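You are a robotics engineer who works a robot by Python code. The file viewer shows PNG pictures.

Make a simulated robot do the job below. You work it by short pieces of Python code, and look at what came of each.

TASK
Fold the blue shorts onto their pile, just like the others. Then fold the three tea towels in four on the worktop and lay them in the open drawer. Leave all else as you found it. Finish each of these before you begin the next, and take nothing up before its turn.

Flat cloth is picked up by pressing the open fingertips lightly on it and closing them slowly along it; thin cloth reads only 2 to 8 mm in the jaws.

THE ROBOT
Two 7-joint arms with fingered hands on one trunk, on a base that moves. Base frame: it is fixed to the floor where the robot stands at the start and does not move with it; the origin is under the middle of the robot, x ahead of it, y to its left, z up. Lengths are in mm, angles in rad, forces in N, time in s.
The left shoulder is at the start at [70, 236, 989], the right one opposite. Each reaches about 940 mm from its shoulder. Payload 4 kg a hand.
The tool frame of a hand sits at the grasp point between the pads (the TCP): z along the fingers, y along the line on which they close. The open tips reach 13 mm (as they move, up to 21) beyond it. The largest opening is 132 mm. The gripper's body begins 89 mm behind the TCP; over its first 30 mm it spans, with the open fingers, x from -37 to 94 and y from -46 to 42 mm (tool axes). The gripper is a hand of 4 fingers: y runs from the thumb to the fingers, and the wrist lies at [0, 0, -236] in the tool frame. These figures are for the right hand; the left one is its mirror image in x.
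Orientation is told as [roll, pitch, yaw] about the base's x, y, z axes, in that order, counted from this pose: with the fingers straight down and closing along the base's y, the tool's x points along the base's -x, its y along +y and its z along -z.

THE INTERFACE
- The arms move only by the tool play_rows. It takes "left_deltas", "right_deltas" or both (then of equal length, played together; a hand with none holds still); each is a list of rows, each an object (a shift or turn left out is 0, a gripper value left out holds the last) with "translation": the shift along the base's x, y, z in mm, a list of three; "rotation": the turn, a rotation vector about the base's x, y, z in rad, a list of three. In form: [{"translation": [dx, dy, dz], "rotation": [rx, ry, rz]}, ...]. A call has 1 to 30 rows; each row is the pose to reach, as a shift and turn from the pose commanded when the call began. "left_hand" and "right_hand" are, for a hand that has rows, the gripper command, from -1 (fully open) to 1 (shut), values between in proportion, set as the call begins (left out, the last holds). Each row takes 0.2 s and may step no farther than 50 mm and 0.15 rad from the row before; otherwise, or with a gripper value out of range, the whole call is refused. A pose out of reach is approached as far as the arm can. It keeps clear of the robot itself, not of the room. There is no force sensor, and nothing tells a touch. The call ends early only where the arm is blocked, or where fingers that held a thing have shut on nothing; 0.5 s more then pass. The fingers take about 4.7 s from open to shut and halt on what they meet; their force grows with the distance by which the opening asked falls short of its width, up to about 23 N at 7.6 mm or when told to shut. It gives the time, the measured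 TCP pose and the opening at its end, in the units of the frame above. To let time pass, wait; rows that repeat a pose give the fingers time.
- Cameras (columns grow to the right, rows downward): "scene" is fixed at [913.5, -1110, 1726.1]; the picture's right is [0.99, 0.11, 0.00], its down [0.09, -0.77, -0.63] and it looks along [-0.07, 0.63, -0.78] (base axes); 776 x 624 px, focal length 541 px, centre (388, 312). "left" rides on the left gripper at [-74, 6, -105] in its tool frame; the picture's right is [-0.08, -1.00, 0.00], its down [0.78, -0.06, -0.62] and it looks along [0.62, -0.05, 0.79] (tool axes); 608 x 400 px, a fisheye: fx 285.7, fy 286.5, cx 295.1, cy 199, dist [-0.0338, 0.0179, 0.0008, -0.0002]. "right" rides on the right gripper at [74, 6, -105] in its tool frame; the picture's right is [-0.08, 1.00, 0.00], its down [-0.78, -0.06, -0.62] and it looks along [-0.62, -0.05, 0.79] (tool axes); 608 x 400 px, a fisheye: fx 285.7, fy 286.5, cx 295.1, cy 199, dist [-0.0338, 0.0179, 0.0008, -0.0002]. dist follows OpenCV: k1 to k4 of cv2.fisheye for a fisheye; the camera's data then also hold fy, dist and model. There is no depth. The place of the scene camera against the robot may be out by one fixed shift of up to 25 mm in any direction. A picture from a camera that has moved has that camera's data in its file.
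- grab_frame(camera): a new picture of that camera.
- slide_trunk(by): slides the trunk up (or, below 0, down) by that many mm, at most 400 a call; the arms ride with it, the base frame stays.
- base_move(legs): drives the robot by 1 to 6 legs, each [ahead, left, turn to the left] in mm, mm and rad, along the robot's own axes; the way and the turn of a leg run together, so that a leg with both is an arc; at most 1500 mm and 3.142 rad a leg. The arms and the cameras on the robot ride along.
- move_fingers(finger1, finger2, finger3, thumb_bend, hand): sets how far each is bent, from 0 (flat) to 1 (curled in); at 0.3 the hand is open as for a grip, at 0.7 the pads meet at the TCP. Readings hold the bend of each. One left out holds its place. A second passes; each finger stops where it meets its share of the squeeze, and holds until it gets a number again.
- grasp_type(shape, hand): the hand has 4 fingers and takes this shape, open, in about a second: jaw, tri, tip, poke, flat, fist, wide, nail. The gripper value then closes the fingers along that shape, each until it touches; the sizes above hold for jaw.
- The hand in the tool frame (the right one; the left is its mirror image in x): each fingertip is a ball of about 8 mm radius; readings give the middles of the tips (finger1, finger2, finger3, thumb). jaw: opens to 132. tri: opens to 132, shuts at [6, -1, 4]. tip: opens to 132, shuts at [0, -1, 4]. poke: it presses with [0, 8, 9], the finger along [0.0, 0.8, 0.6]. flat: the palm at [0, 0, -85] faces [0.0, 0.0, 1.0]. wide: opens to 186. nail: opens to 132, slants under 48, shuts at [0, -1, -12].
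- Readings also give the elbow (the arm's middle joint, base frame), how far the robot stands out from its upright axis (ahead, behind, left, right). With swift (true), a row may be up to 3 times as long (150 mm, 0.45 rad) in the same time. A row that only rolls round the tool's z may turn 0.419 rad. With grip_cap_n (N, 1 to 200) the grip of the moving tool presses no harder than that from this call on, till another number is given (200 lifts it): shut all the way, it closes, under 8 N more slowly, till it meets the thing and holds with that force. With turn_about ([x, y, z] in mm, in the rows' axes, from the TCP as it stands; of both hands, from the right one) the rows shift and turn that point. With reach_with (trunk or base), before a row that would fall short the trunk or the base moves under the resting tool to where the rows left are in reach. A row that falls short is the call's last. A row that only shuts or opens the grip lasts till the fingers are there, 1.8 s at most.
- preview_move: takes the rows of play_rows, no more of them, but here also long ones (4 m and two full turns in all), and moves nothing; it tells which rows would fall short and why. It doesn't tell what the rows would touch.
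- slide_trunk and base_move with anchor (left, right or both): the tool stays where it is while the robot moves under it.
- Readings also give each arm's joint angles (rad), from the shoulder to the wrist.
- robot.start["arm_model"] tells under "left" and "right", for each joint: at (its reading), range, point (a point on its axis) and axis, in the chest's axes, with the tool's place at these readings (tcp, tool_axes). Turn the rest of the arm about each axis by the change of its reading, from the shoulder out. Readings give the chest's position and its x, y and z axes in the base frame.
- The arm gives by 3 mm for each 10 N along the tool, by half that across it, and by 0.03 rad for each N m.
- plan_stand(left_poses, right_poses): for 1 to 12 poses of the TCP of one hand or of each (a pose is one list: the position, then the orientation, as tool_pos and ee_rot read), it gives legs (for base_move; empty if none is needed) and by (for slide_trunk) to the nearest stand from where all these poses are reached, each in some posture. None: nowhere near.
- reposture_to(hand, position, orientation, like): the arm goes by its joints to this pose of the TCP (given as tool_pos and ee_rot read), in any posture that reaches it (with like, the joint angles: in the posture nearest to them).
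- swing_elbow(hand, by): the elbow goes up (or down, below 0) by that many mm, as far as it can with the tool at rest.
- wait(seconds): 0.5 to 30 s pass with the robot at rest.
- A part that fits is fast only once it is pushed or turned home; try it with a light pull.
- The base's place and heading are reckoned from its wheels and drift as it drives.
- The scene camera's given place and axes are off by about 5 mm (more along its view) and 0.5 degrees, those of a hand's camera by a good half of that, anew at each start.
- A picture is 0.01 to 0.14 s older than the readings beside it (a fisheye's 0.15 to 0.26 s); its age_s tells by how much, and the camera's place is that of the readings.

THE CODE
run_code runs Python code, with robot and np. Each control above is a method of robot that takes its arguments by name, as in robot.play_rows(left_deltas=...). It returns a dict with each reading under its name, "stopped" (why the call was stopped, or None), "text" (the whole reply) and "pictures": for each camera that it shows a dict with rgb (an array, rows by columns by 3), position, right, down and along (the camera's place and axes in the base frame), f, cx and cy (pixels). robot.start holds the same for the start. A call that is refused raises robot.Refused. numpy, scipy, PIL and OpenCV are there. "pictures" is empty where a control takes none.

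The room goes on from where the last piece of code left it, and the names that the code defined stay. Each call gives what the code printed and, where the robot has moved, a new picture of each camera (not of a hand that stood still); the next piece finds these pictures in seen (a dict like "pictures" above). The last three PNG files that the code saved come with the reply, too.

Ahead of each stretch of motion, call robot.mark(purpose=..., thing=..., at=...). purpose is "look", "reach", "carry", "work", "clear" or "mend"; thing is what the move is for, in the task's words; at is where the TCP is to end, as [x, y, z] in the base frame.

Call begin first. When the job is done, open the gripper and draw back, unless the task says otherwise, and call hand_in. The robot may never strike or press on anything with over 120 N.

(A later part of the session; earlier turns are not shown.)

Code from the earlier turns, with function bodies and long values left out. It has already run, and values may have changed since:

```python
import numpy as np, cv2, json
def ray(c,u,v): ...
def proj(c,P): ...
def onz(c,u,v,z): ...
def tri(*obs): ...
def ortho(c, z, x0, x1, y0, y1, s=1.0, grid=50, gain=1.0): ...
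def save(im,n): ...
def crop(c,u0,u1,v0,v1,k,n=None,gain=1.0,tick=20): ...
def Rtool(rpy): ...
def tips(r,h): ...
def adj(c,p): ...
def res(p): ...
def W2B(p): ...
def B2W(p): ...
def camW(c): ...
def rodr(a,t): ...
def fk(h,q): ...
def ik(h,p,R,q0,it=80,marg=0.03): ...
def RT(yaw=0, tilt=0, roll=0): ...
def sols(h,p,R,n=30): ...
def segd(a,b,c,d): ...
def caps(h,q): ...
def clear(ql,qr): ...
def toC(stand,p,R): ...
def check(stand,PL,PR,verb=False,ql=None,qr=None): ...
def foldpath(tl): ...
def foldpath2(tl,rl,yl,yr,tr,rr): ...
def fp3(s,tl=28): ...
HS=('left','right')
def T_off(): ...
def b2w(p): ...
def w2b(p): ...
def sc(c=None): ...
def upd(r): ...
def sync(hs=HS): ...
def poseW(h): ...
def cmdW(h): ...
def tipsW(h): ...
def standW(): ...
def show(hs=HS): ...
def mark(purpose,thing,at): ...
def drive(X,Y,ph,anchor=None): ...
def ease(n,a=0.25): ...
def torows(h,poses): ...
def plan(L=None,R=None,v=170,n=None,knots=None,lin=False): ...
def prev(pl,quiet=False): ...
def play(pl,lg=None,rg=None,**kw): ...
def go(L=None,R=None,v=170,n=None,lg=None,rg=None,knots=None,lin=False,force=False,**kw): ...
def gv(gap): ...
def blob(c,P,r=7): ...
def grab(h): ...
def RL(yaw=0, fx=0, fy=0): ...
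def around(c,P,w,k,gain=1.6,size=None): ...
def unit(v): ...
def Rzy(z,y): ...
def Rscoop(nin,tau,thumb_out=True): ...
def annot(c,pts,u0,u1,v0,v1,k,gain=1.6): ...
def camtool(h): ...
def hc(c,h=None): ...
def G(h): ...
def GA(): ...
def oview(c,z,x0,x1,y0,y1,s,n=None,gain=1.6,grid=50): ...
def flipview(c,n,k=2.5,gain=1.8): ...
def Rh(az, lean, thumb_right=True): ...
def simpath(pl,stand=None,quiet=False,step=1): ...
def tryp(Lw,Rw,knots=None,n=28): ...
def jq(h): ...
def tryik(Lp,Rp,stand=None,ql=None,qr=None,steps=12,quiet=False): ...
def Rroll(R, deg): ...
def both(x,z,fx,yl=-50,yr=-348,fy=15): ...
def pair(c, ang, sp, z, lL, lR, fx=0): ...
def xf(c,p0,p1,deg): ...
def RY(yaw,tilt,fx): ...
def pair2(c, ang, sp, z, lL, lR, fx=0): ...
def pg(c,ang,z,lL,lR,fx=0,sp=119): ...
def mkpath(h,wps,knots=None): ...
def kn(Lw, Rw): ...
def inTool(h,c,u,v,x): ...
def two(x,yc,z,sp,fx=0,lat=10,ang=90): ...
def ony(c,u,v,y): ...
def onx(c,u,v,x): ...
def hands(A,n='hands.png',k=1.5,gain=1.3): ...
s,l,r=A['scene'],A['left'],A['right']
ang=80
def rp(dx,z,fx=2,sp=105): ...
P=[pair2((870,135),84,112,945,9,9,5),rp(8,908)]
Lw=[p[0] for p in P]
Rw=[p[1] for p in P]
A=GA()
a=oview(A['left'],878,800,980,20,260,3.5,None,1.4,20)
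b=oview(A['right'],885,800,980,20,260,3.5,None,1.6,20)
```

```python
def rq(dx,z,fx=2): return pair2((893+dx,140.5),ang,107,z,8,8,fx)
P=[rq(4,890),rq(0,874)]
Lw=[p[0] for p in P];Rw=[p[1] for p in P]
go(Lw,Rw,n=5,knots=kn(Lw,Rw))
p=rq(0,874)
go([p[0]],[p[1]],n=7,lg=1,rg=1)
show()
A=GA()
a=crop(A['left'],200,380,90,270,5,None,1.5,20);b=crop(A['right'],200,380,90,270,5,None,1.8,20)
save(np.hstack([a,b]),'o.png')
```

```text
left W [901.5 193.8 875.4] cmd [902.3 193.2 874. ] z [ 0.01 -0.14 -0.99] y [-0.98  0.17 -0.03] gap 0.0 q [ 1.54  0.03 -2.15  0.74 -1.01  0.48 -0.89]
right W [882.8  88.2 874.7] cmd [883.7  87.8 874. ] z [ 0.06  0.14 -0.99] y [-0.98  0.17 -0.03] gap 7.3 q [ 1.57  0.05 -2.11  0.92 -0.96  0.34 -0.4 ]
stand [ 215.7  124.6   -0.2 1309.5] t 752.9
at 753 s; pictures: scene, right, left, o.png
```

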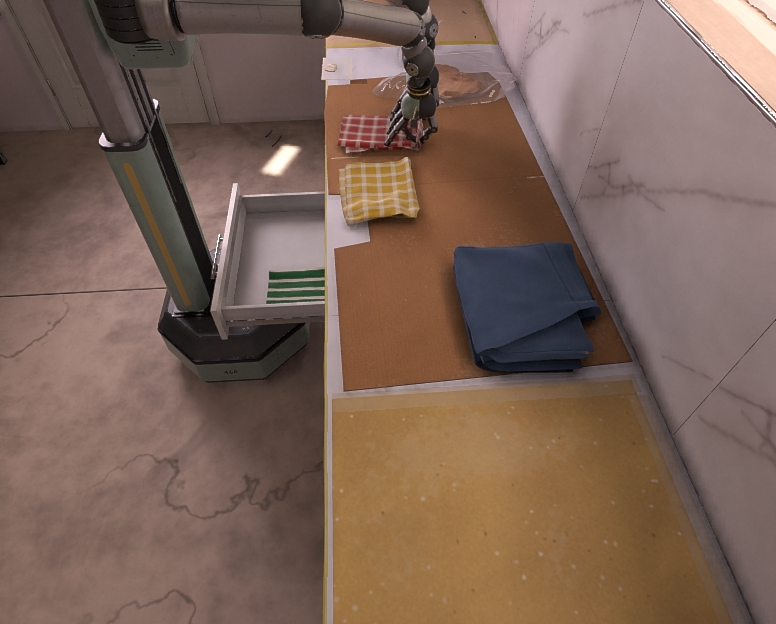

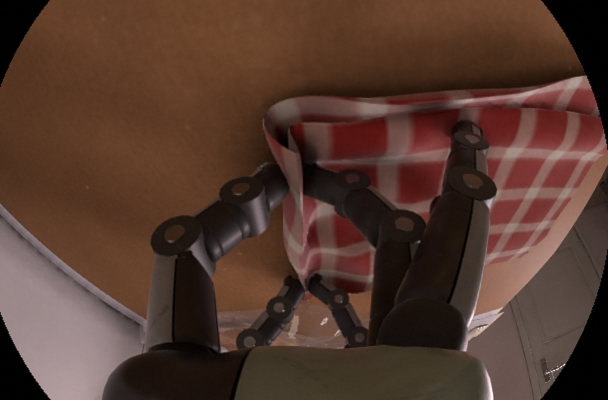

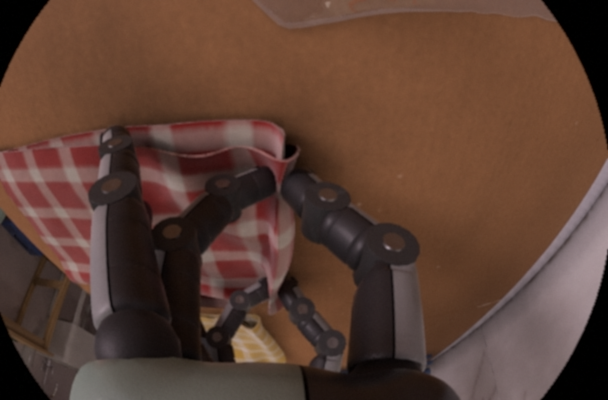

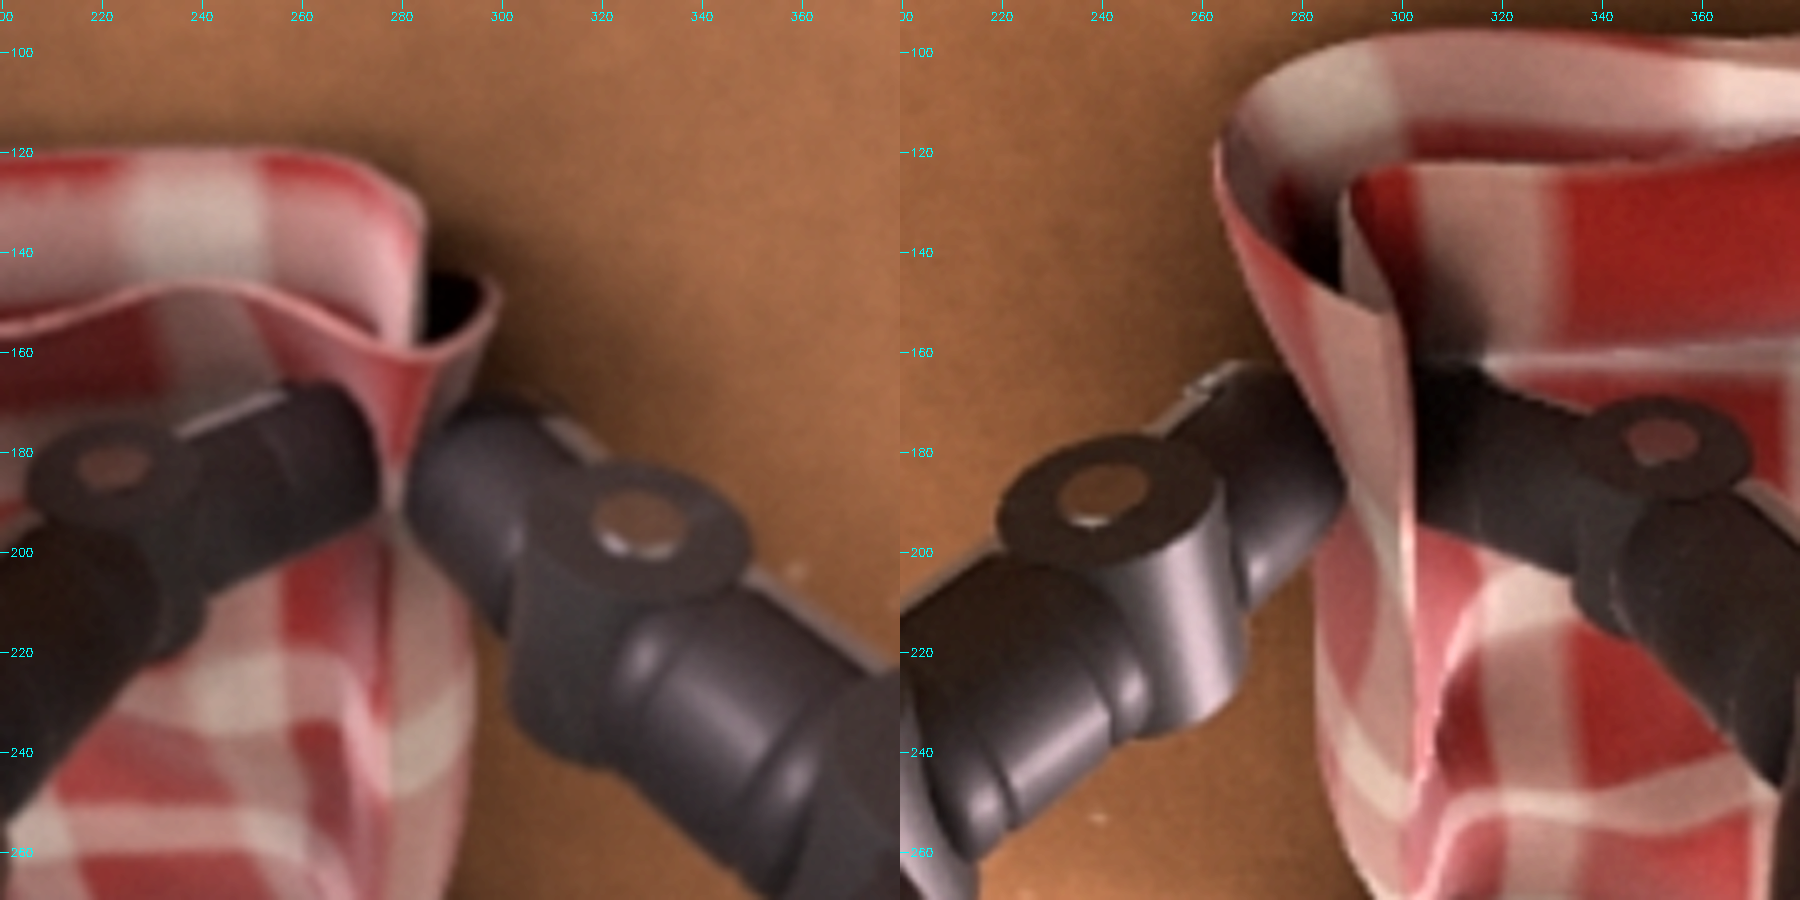

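```python
P=[pair2((889,141),ang,108,900,8,8,2),pair2((850,141),82,108,965,9,9,2)]
Lw=[p[0] for p in P];Rw=[p[1] for p in P]
mark('carry','red tea towel',[690,135,1150])
go(Lw,Rw,v=100,knots=kn(Lw,Rw))
show()
A=GA();hands(A)
```

```text
left W [857.  194.4 965.3] cmd [857.5 194.5 965. ] z [ 0.01 -0.16 -0.99] y [-0.99  0.14 -0.03] gap 0.0 q [ 1.72  0.26 -1.98  1.2  -1.13  0.34 -0.72]
right W [842.6  87.4 965.1] cmd [842.5  87.5 965. ] z [ 0.06  0.15 -0.99] y [-0.99  0.14 -0.03] gap 7.0 q [ 1.75  0.22 -2.02  1.31 -1.05  0.29 -0.28]
stand [ 215.7  124.6   -0.2 1309.5] t 755.4
at 755 s; pictures: scene, right, left, hands.png
```

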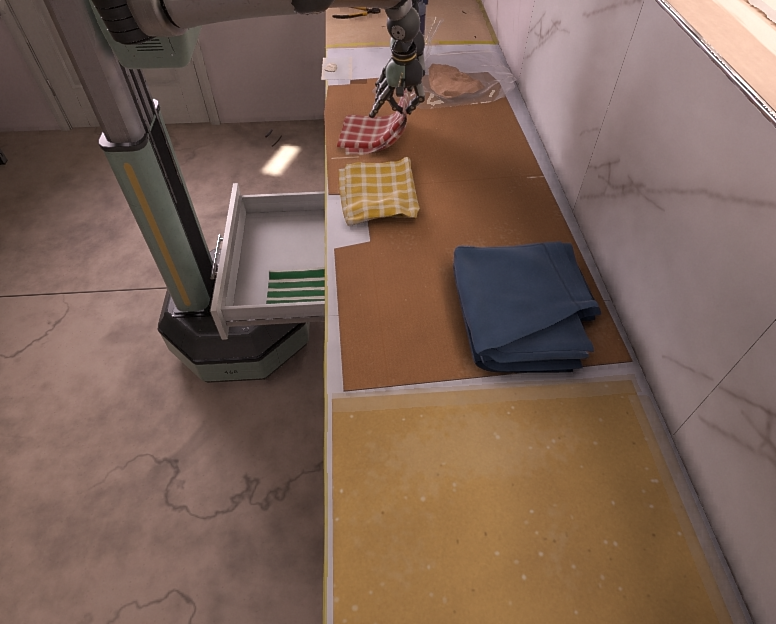

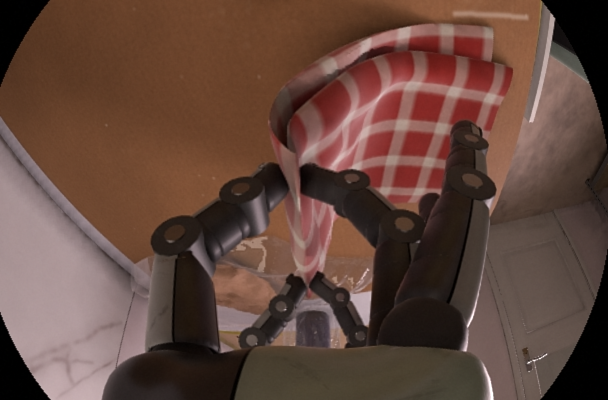

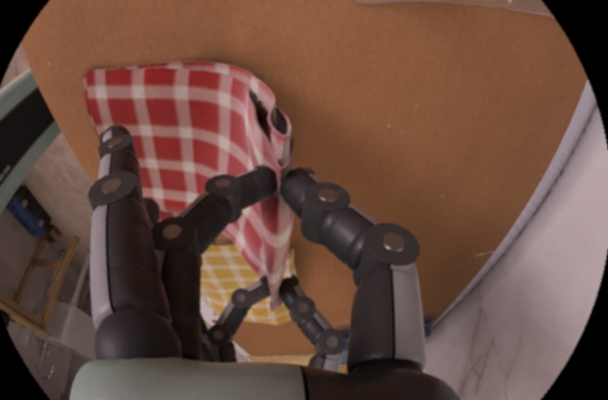

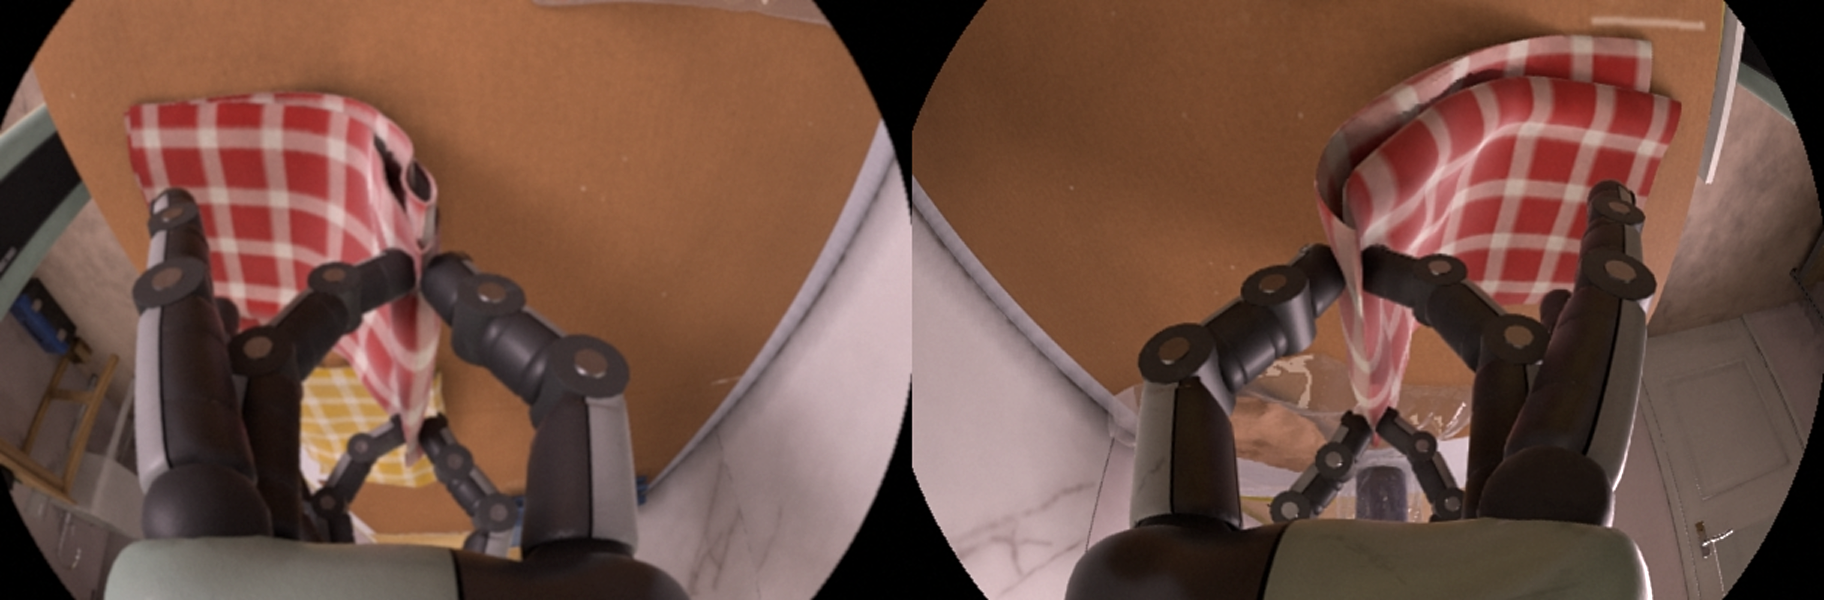

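```python
crop(A['left'],220,330,60,220,7,'l.png',1.6,10);
```

```text
at 755 s; pictures: l.png
```

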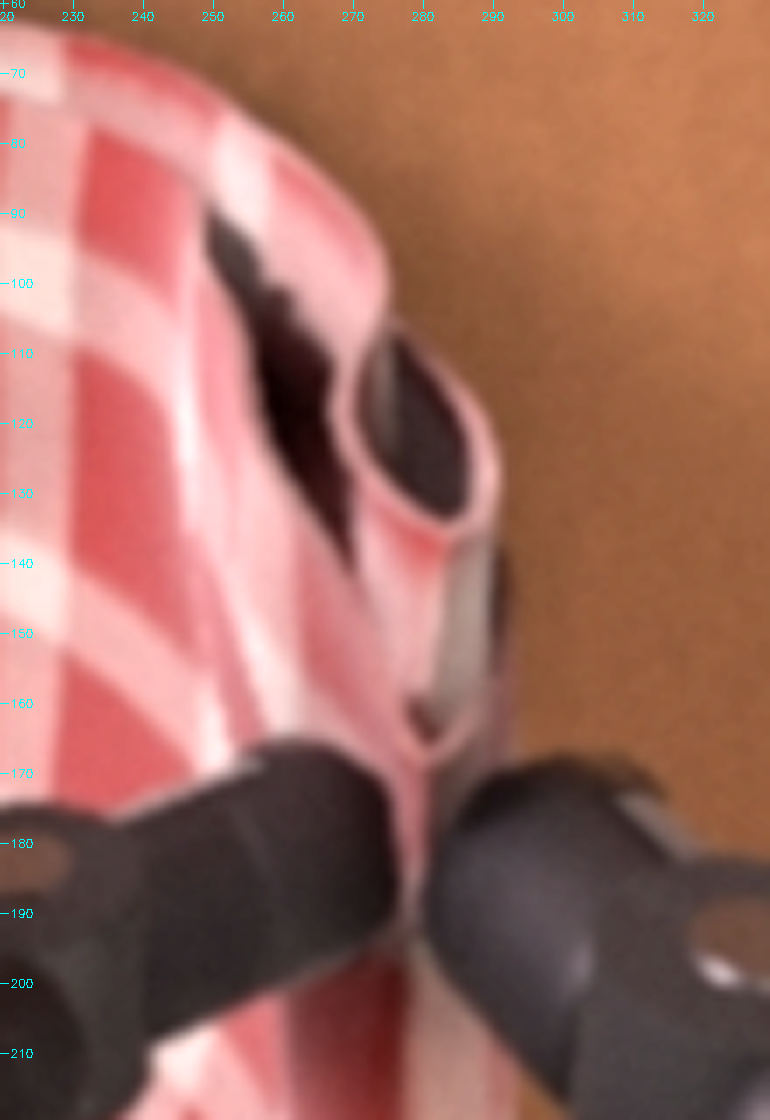

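```python
P=[pair2((790,138),86,108,1040,10,10,2),pair2((725,132),90,108,1110,12,12,0),pair2((700,128),90,108,1150,13,13,-2)]
Lw=[p[0] for p in P];Rw=[p[1] for p in P]
go(Lw,Rw,v=110,knots=kn(Lw,Rw))
show()
A=GA();hands(A)
crop(A['scene'],300,420,0,170,6,'s.png',1.3,10);
```

```text
left W [ 699.4  182.5 1150.4] cmd [ 700.  182. 1150.] z [-0.03 -0.22 -0.97] y [-1.   -0.    0.03] gap 0.0 q [ 2.09  0.54 -1.79  1.91 -1.24  0.51 -0.12]
right W [ 700.    73.4 1150.1] cmd [ 700.   74. 1150.] z [-0.03  0.23 -0.97] y [-1.    0.    0.03] gap 7.0 q [ 2.06  0.51 -1.75  1.88 -1.26  0.49 -0.11]
stand [ 215.7  124.6   -0.2 1309.7] t 758.4
at 760 s; pictures: scene, right, left, hands.png, s.png
```

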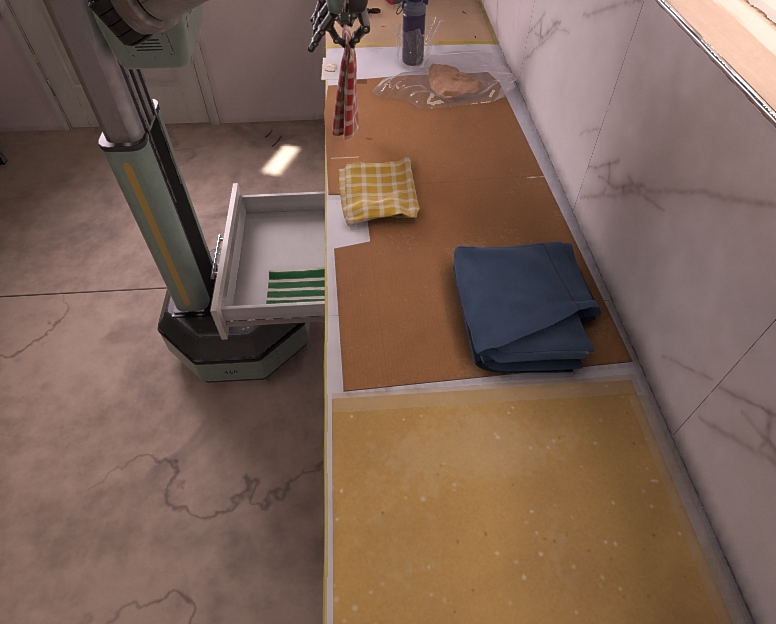

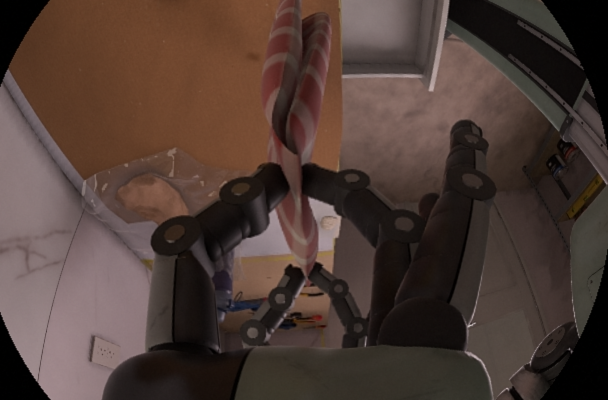

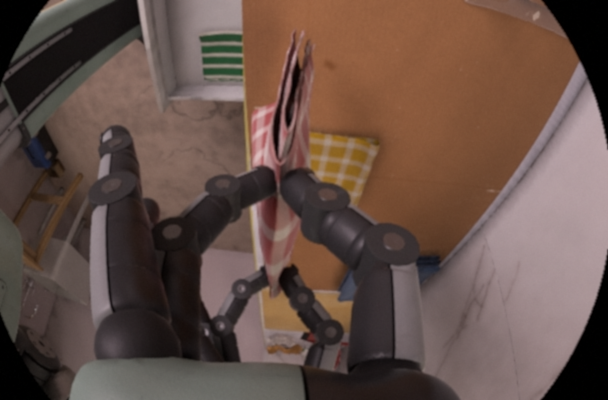

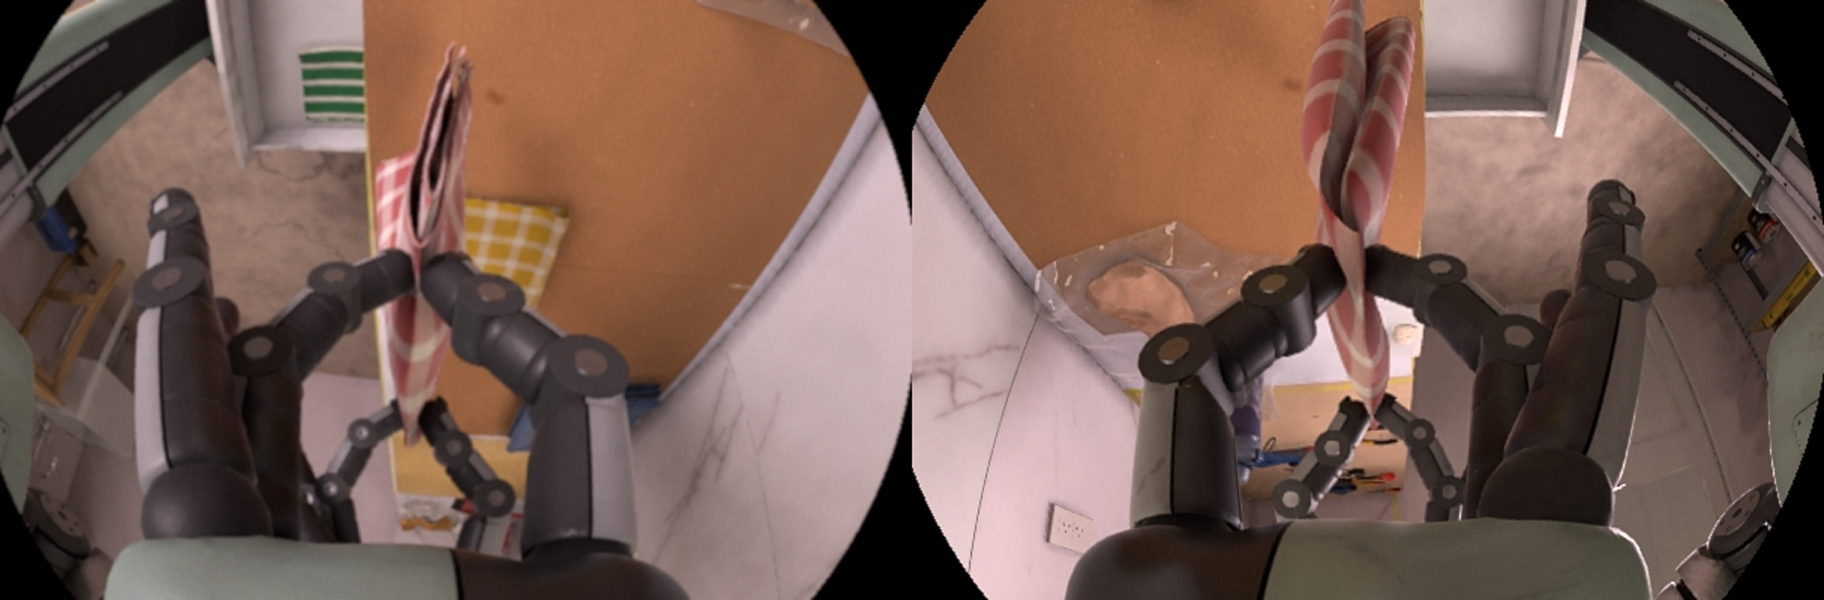

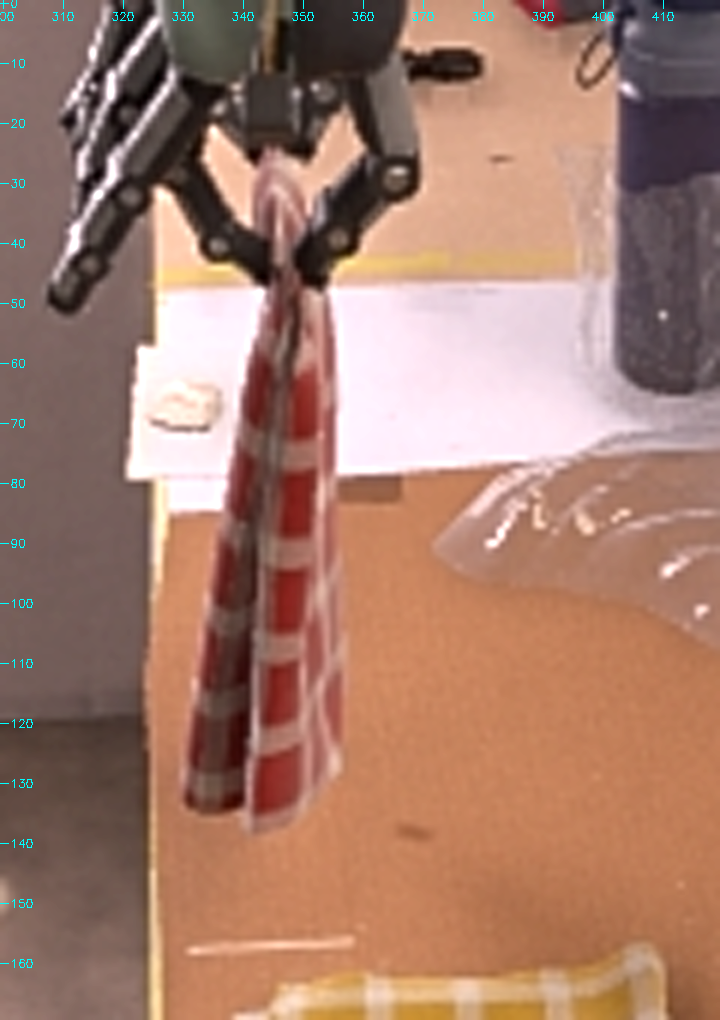

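```python
s,l,r=A['scene'],A['left'],A['right']
a=crop(l,240,330,15,200,5,None,1.6,10);b=crop(r,245,345,0,185,5,None,1.8,10)
save(np.hstack([a,b]),'o.png')
print('near wing right corner',tri((r,322,13),(s,333,134.5)),tri((r,322,13),(l,256,107)))
print('far wing right corner', [ony(s,343,138,y) for y in (30,40,50,60)])
print([ (onz(l,300,30,z).round(0),onz(l,310,40,z).round(0)) for z in (900,915)])
```

```text
near wing right corner (array([652.1,  54. , 910.5]), [2.7, 2.7]) (array([649.8,  58.8, 891. ]), [2.6, 2.6])
far wing right corner [array([675.9,  30. , 914.6]), array([675.7,  40. , 908.1]), array([675.4,  50. , 901.7]), array([675.2,  60. , 895.2])]
[(array([700., 182., 900.]), array([713., 170., 900.])), (array([700., 186., 915.]), array([713., 175., 915.]))]
at 760 s; pictures: o.png
```

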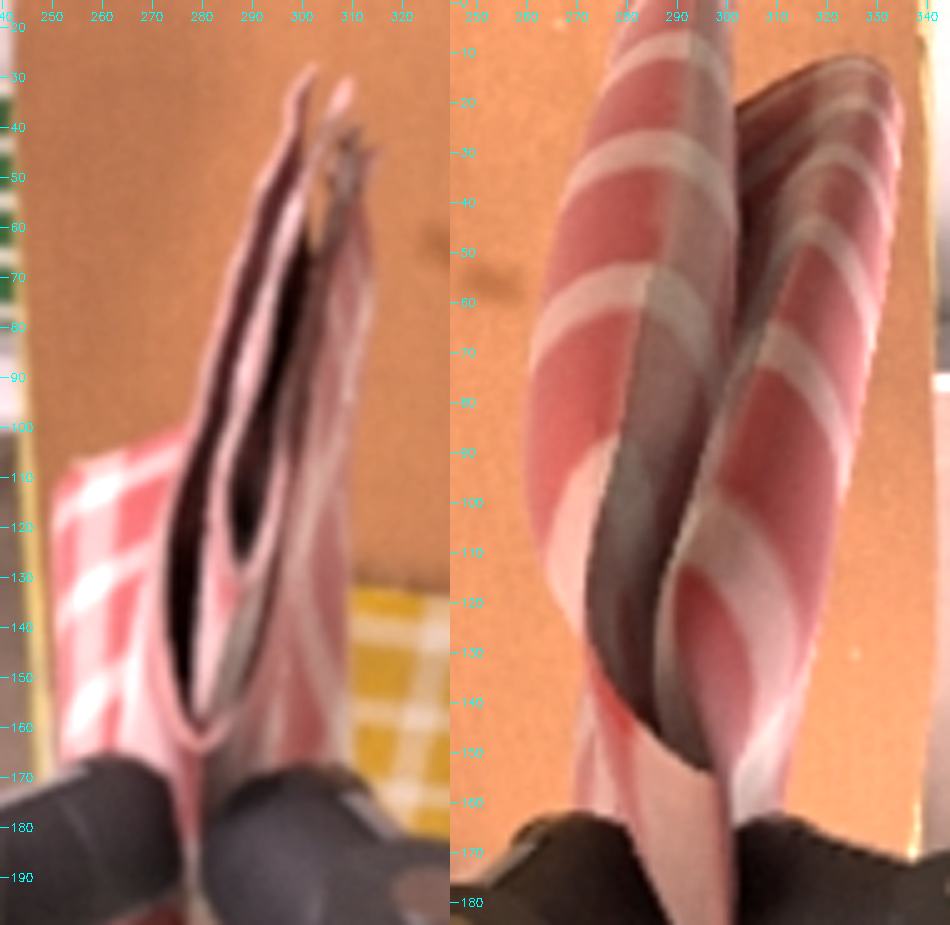

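```python
mark('carry','red tea towel',[214,195,727])
drive(-90,190,0)
upd(robot.slide_trunk(by=-340));sync()
show()
A=GA();hands(A)
s=A['scene']
pts=list(tipsW('left'))+list(tipsW('right'))
save(annot(s,pts,190,300,100,250,7,1.3),'a.png')
```

```text
left W [399.8 244.3 811.8] cmd [399.8 244.3 811.8] z [-0.03 -0.22 -0.97] y [-1.    0.01  0.03] gap 0.0 q [ 2.09  0.54 -1.79  1.9  -1.24  0.51 -0.12]
right W [398.9 135.4 811.2] cmd [398.9 135.4 811.2] z [-0.03  0.23 -0.97] y [-1.    0.01  0.03] gap 7.0 q [ 2.06  0.51 -1.75  1.88 -1.26  0.49 -0.11]
stand [-80.1 187.7  -0.8 970.2] t 768.5
at 769 s; pictures: scene, right, left, hands.png, a.png
```

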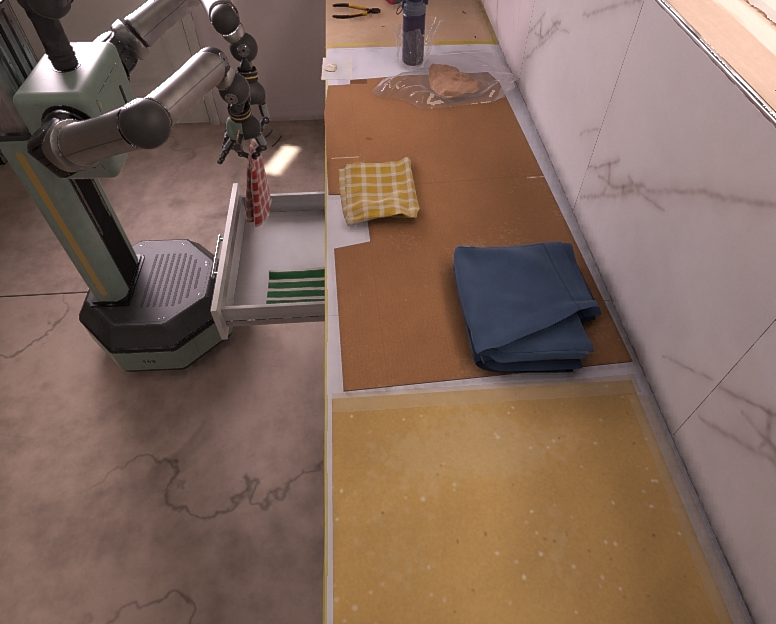

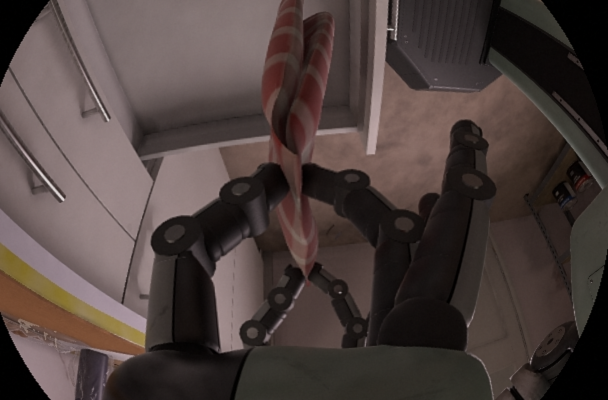

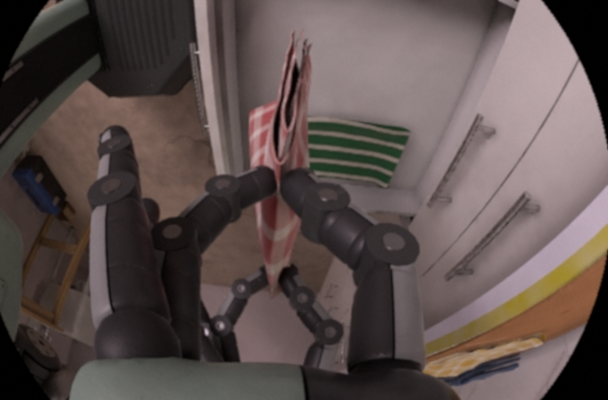

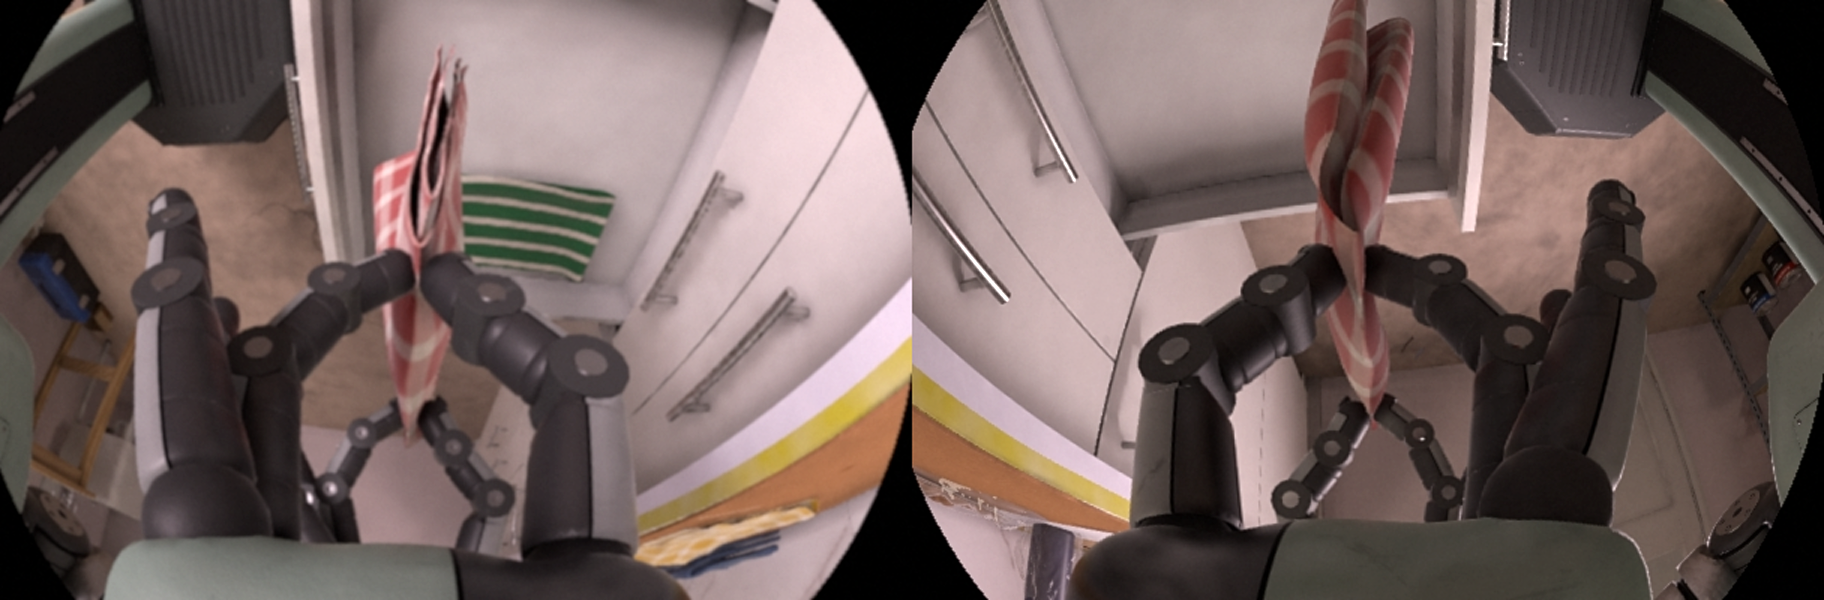

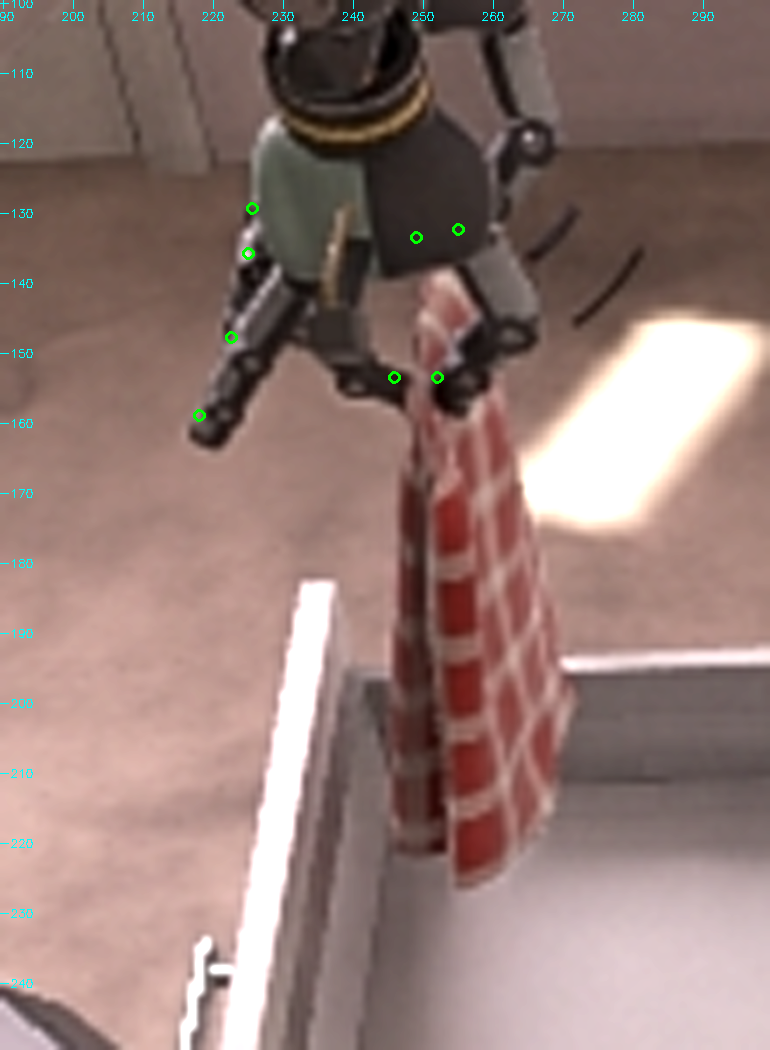

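```python
s,l,r=A['scene'],A['left'],A['right']
print('panel',onz(r,367,153,523).round(0),onz(r,375,153,523).round(0),onz(l,195,20,523).round(0),onz(l,205,20,523).round(0))
print('upper handle left end',tri((l,480,116),(r,108,120)),tri((l,527,194),(r,63,200)))
print('left wall',onz(r,250,137,494).round(0),onz(r,330,131,494).round(0))
print('green',onz(l,409,130,444).round(0),onz(l,387,186,444).round(0))
yc=195;sp=108
P1=[two(330,193,800,sp,-6,15),two(250,yc,790,sp,-14,17),two(220,yc,760,sp,-14,17),two(220,yc,727,sp,-14,17)]
P2=[two(270,yc,712,sp,-12,16),two(335,yc,686,sp,-8,15),two(402,yc,637,sp,-3,13),two(468,yc,580,sp,3,12),two(532,yc,528,sp,9,11),two(575,yc,498,sp,13,10)]
Lw=[p[0] for p in P1+P2];Rw=[p[1] for p in P1+P2]
tryp(Lw,Rw,kn(Lw,Rw),n=30);q=tryik(Lw,Rw)
```

```text
panel [272. 387. 523.] [256. 389. 523.] [258. 247. 523.] [272. 246. 523.]
upper handle left end (array([647.8, 190.9, 606.2]), [0.9, 0.9]) (array([647.2, 192.2, 744.2]), [1.9, 1.9])
left wall [482. 348. 494.] [337. 353. 494.]
green [633.  36. 444.] [ 636. -135.  444.]
n 30 every row is in reach
[np.float64(0.0), np.float64(0.0)] clr 48 [ 2.05  0.64 -1.72  2.12 -1.2   0.51  0.05] [ 2.02  0.58 -1.68  2.08 -1.22  0.5   0.04]
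[np.float64(0.1), np.float64(0.1)] clr 48 [ 2.    0.73 -1.66  2.31 -1.14  0.58  0.23] [ 1.95  0.65 -1.61  2.27 -1.16  0.56  0.24]
[np.float64(0.0), np.float64(0.0)] clr 48 [ 1.94  0.74 -1.67  2.42 -1.1   0.47  0.3 ] [ 1.9   0.66 -1.62  2.38 -1.12  0.46  0.31]
[np.float64(0.0), np.float64(0.0)] clr 48 [ 1.88  0.73 -1.73  2.42 -1.08  0.37  0.26] [ 1.83  0.65 -1.68  2.38 -1.1   0.36  0.27]
[np.float64(0.0), np.float64(0.0)] clr 48 [ 1.86  0.69 -1.78  2.27 -1.11  0.35  0.12] [ 1.82  0.61 -1.73  2.22 -1.13  0.34  0.13]
[np.float64(0.1), np.float64(0.1)] clr 48 [ 1.83  0.62 -1.84  2.08 -1.11  0.29 -0.05] [ 1.79  0.55 -1.8   2.04 -1.13  0.28 -0.04]
[np.float64(0.1), np.float64(0.1)] clr 48 [ 1.76  0.53 -1.92  1.87 -1.07  0.19 -0.2 ] [ 1.73  0.46 -1.88  1.82 -1.09  0.18 -0.2 ]
[np.float64(0.1), np.float64(0.1)] clr 48 [ 1.66  0.45 -1.99  1.64 -0.98  0.08 -0.36] [ 1.64  0.38 -1.96  1.6  -1.    0.09 -0.36]
[np.float64(0.1), np.float64(0.1)] clr 48 [ 1.57  0.35 -2.04  1.4  -0.86  0.03 -0.49] [ 1.55  0.28 -2.02  1.34 -0.88  0.04 -0.49]
[np.float64(0.1), np.float64(0.1)] clr 47 [ 1.5   0.27 -2.08  1.21 -0.79  0.02 -0.57] [ 1.49  0.19 -2.06  1.14 -0.81  0.03 -0.58]
at 769 s; pictures: scene
```

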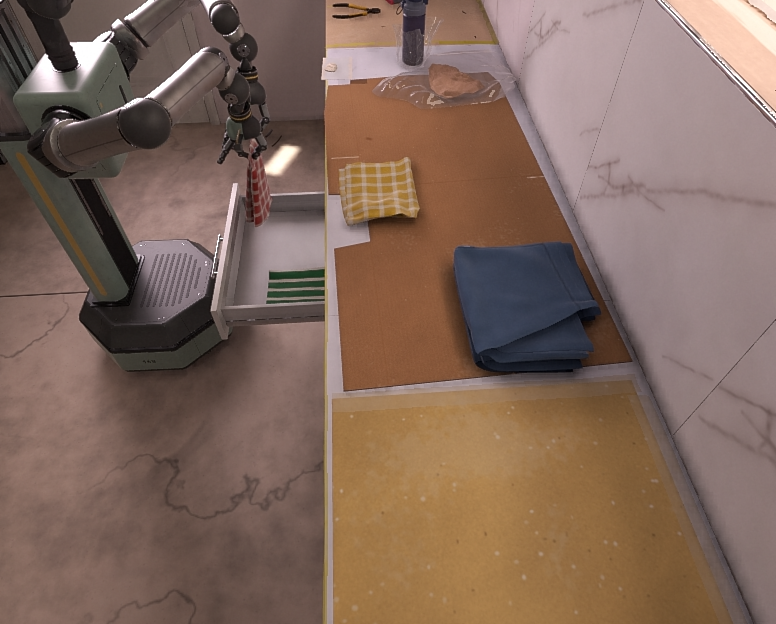

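```python
Lw=[p[0] for p in P1];Rw=[p[1] for p in P1]
mark('carry','red tea towel',[602,yc,483])
go(Lw,Rw,v=110,knots=kn(Lw,Rw))
show()
A=GA();hands(A)
crop(A['scene'],150,300,130,290,6,'s.png',1.3,10);
```

```text
left W [220.2 249.3 725.5] cmd [220. 249. 727.] z [-0.23 -0.29 -0.93] y [-0.97  0.    0.24] gap 0.0 q [ 1.88  0.73 -1.72  2.43 -1.09  0.37  0.27]
right W [219.5 140.6 726. ] cmd [220. 141. 727.] z [-0.23  0.29 -0.93] y [-0.97  0.    0.24] gap 7.0 q [ 1.87  0.65 -1.71  2.39 -1.07  0.36  0.29]
stand [-80.1 187.7  -0.8 969.7] t 772.1
at 773 s; pictures: scene, right, left, hands.png, s.png
```

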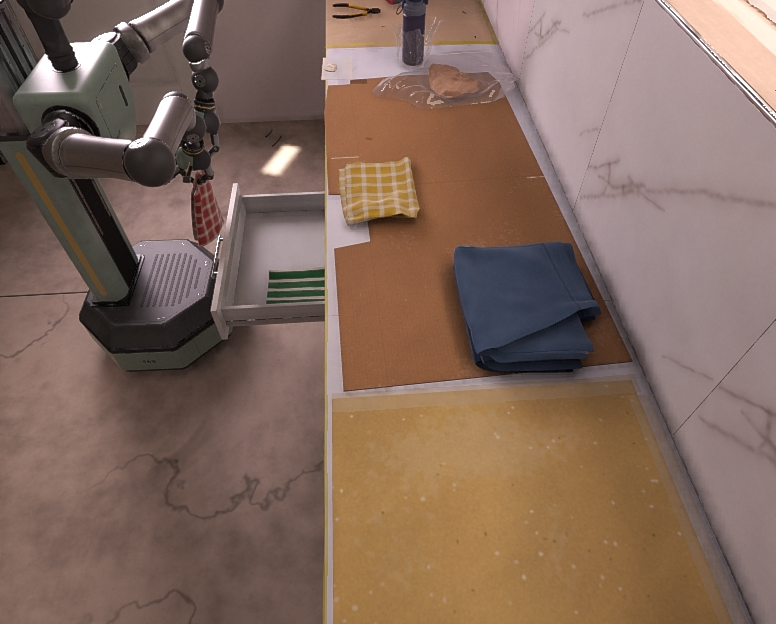

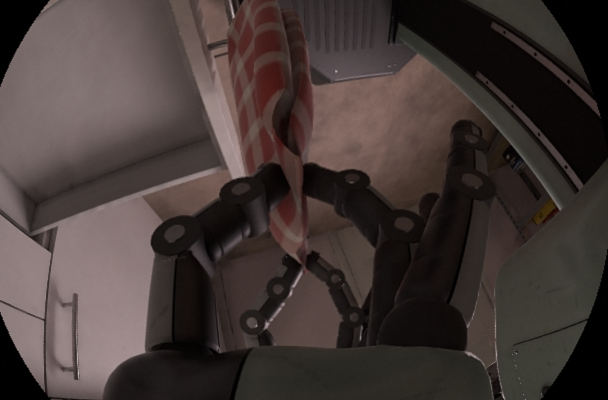

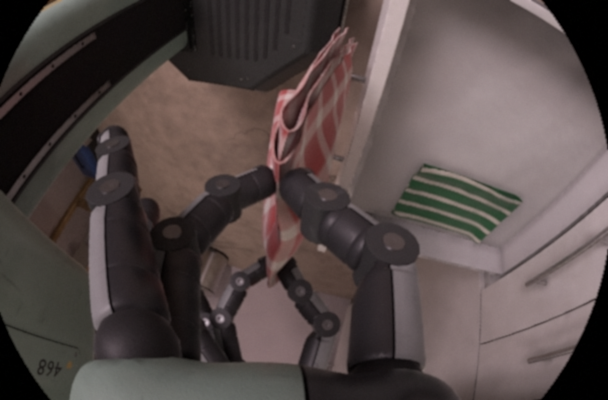

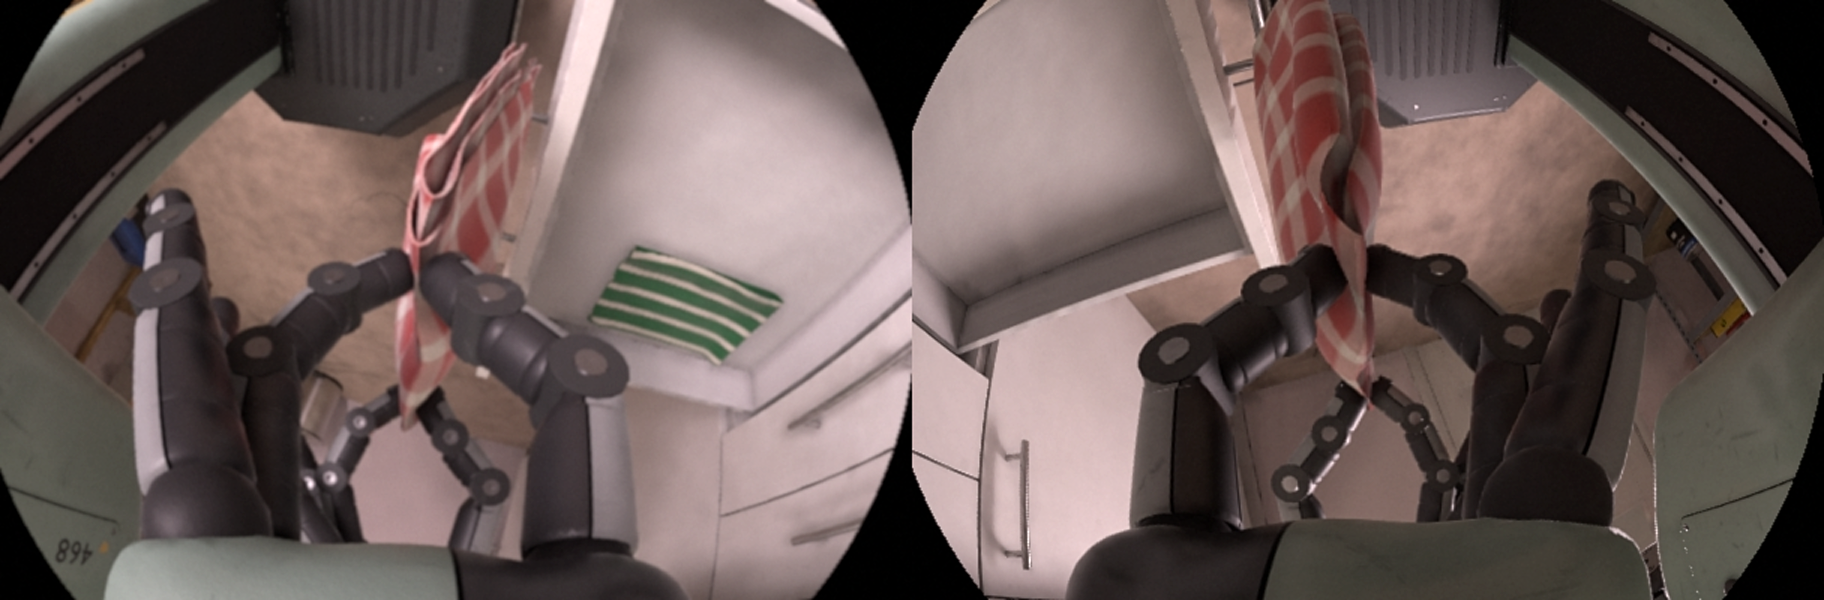

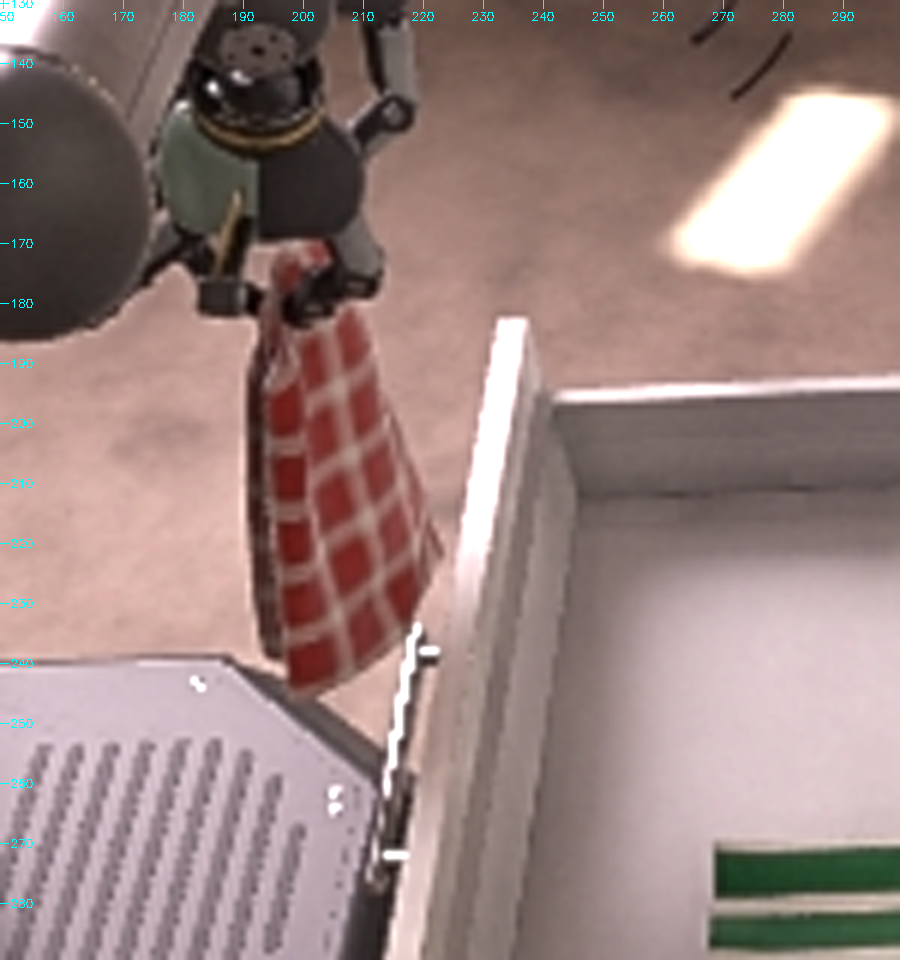

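```python
s,l,r=A['scene'],A['left'],A['right']
print('left corners',tri((l,347,29),(s,223,222)),tri((l,358,40),(s,223,222)))
print('right near',tri((r,293,10),(s,195,239.5)))
crop(l,270,380,15,200,6,'l.png',1.6,10);
```

```text
left corners (array([226.1, 240. , 466.3]), [5.0, 5.0]) (array([235.6, 230.5, 474.8]), [1.2, 1.2])
right near (array([155.4, 134. , 487.7]), [1.1, 1.1])
at 773 s; pictures: l.png
```

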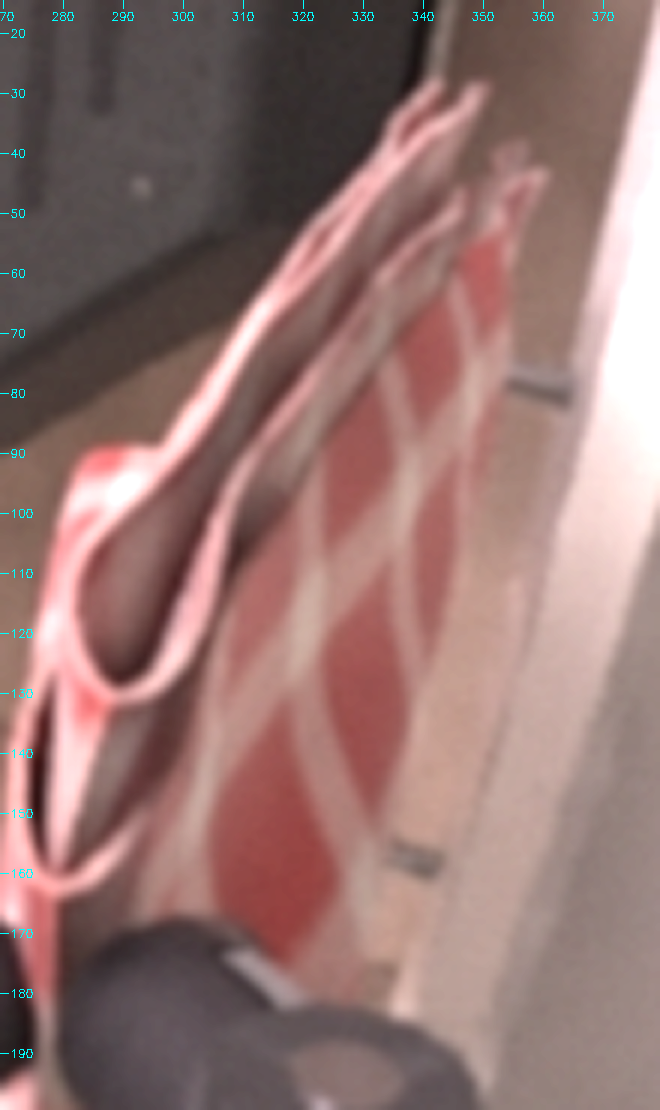

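```python
P2=[two(272,yc,714,sp,-12,16),two(337,yc,687,sp,-8,15),two(402,yc,638,sp,-3,13),two(468,yc,580,sp,3,12),two(532,yc,528,sp,9,11),two(583,yc,494,sp,14,10),two(603,yc,483,sp,15,10)]
Lw=[p[0] for p in P2];Rw=[p[1] for p in P2]
go(Lw,Rw,v=150,knots=kn(Lw,Rw))
show()
A=GA();hands(A)
def dview(A,z=428,y0=20,y1=360,x0=290,x1=690,s=1.75):
    a=oview(A['left'],z,x0,x1,y0,y1,s,None,1.6);b=oview(A['right'],z,x0,x1,y0,y1,s,None,1.9);c=oview(A['scene'],z,x0,x1,y0,y1,s,None,1.3)
    save(np.hstack([a,b,c]),'o.png')
dview(A)
```

```text
left W [603.2 248.3 481.2] cmd [603. 249. 483.] z [ 0.25 -0.17 -0.95] y [-0.97 -0.   -0.26] gap 0.0 q [ 1.48  0.21 -2.13  1.09 -0.72  0.06 -0.59]
right W [602.8 141.3 481.8] cmd [603. 141. 483.] z [ 0.25  0.17 -0.95] y [-0.97 -0.   -0.26] gap 7.0 q [ 1.48  0.13 -2.14  1.03 -0.72  0.08 -0.59]
stand [-80.1 187.7  -0.8 969.8] t 777.5
at 777 s; pictures: scene, right, left, hands.png, o.png
```

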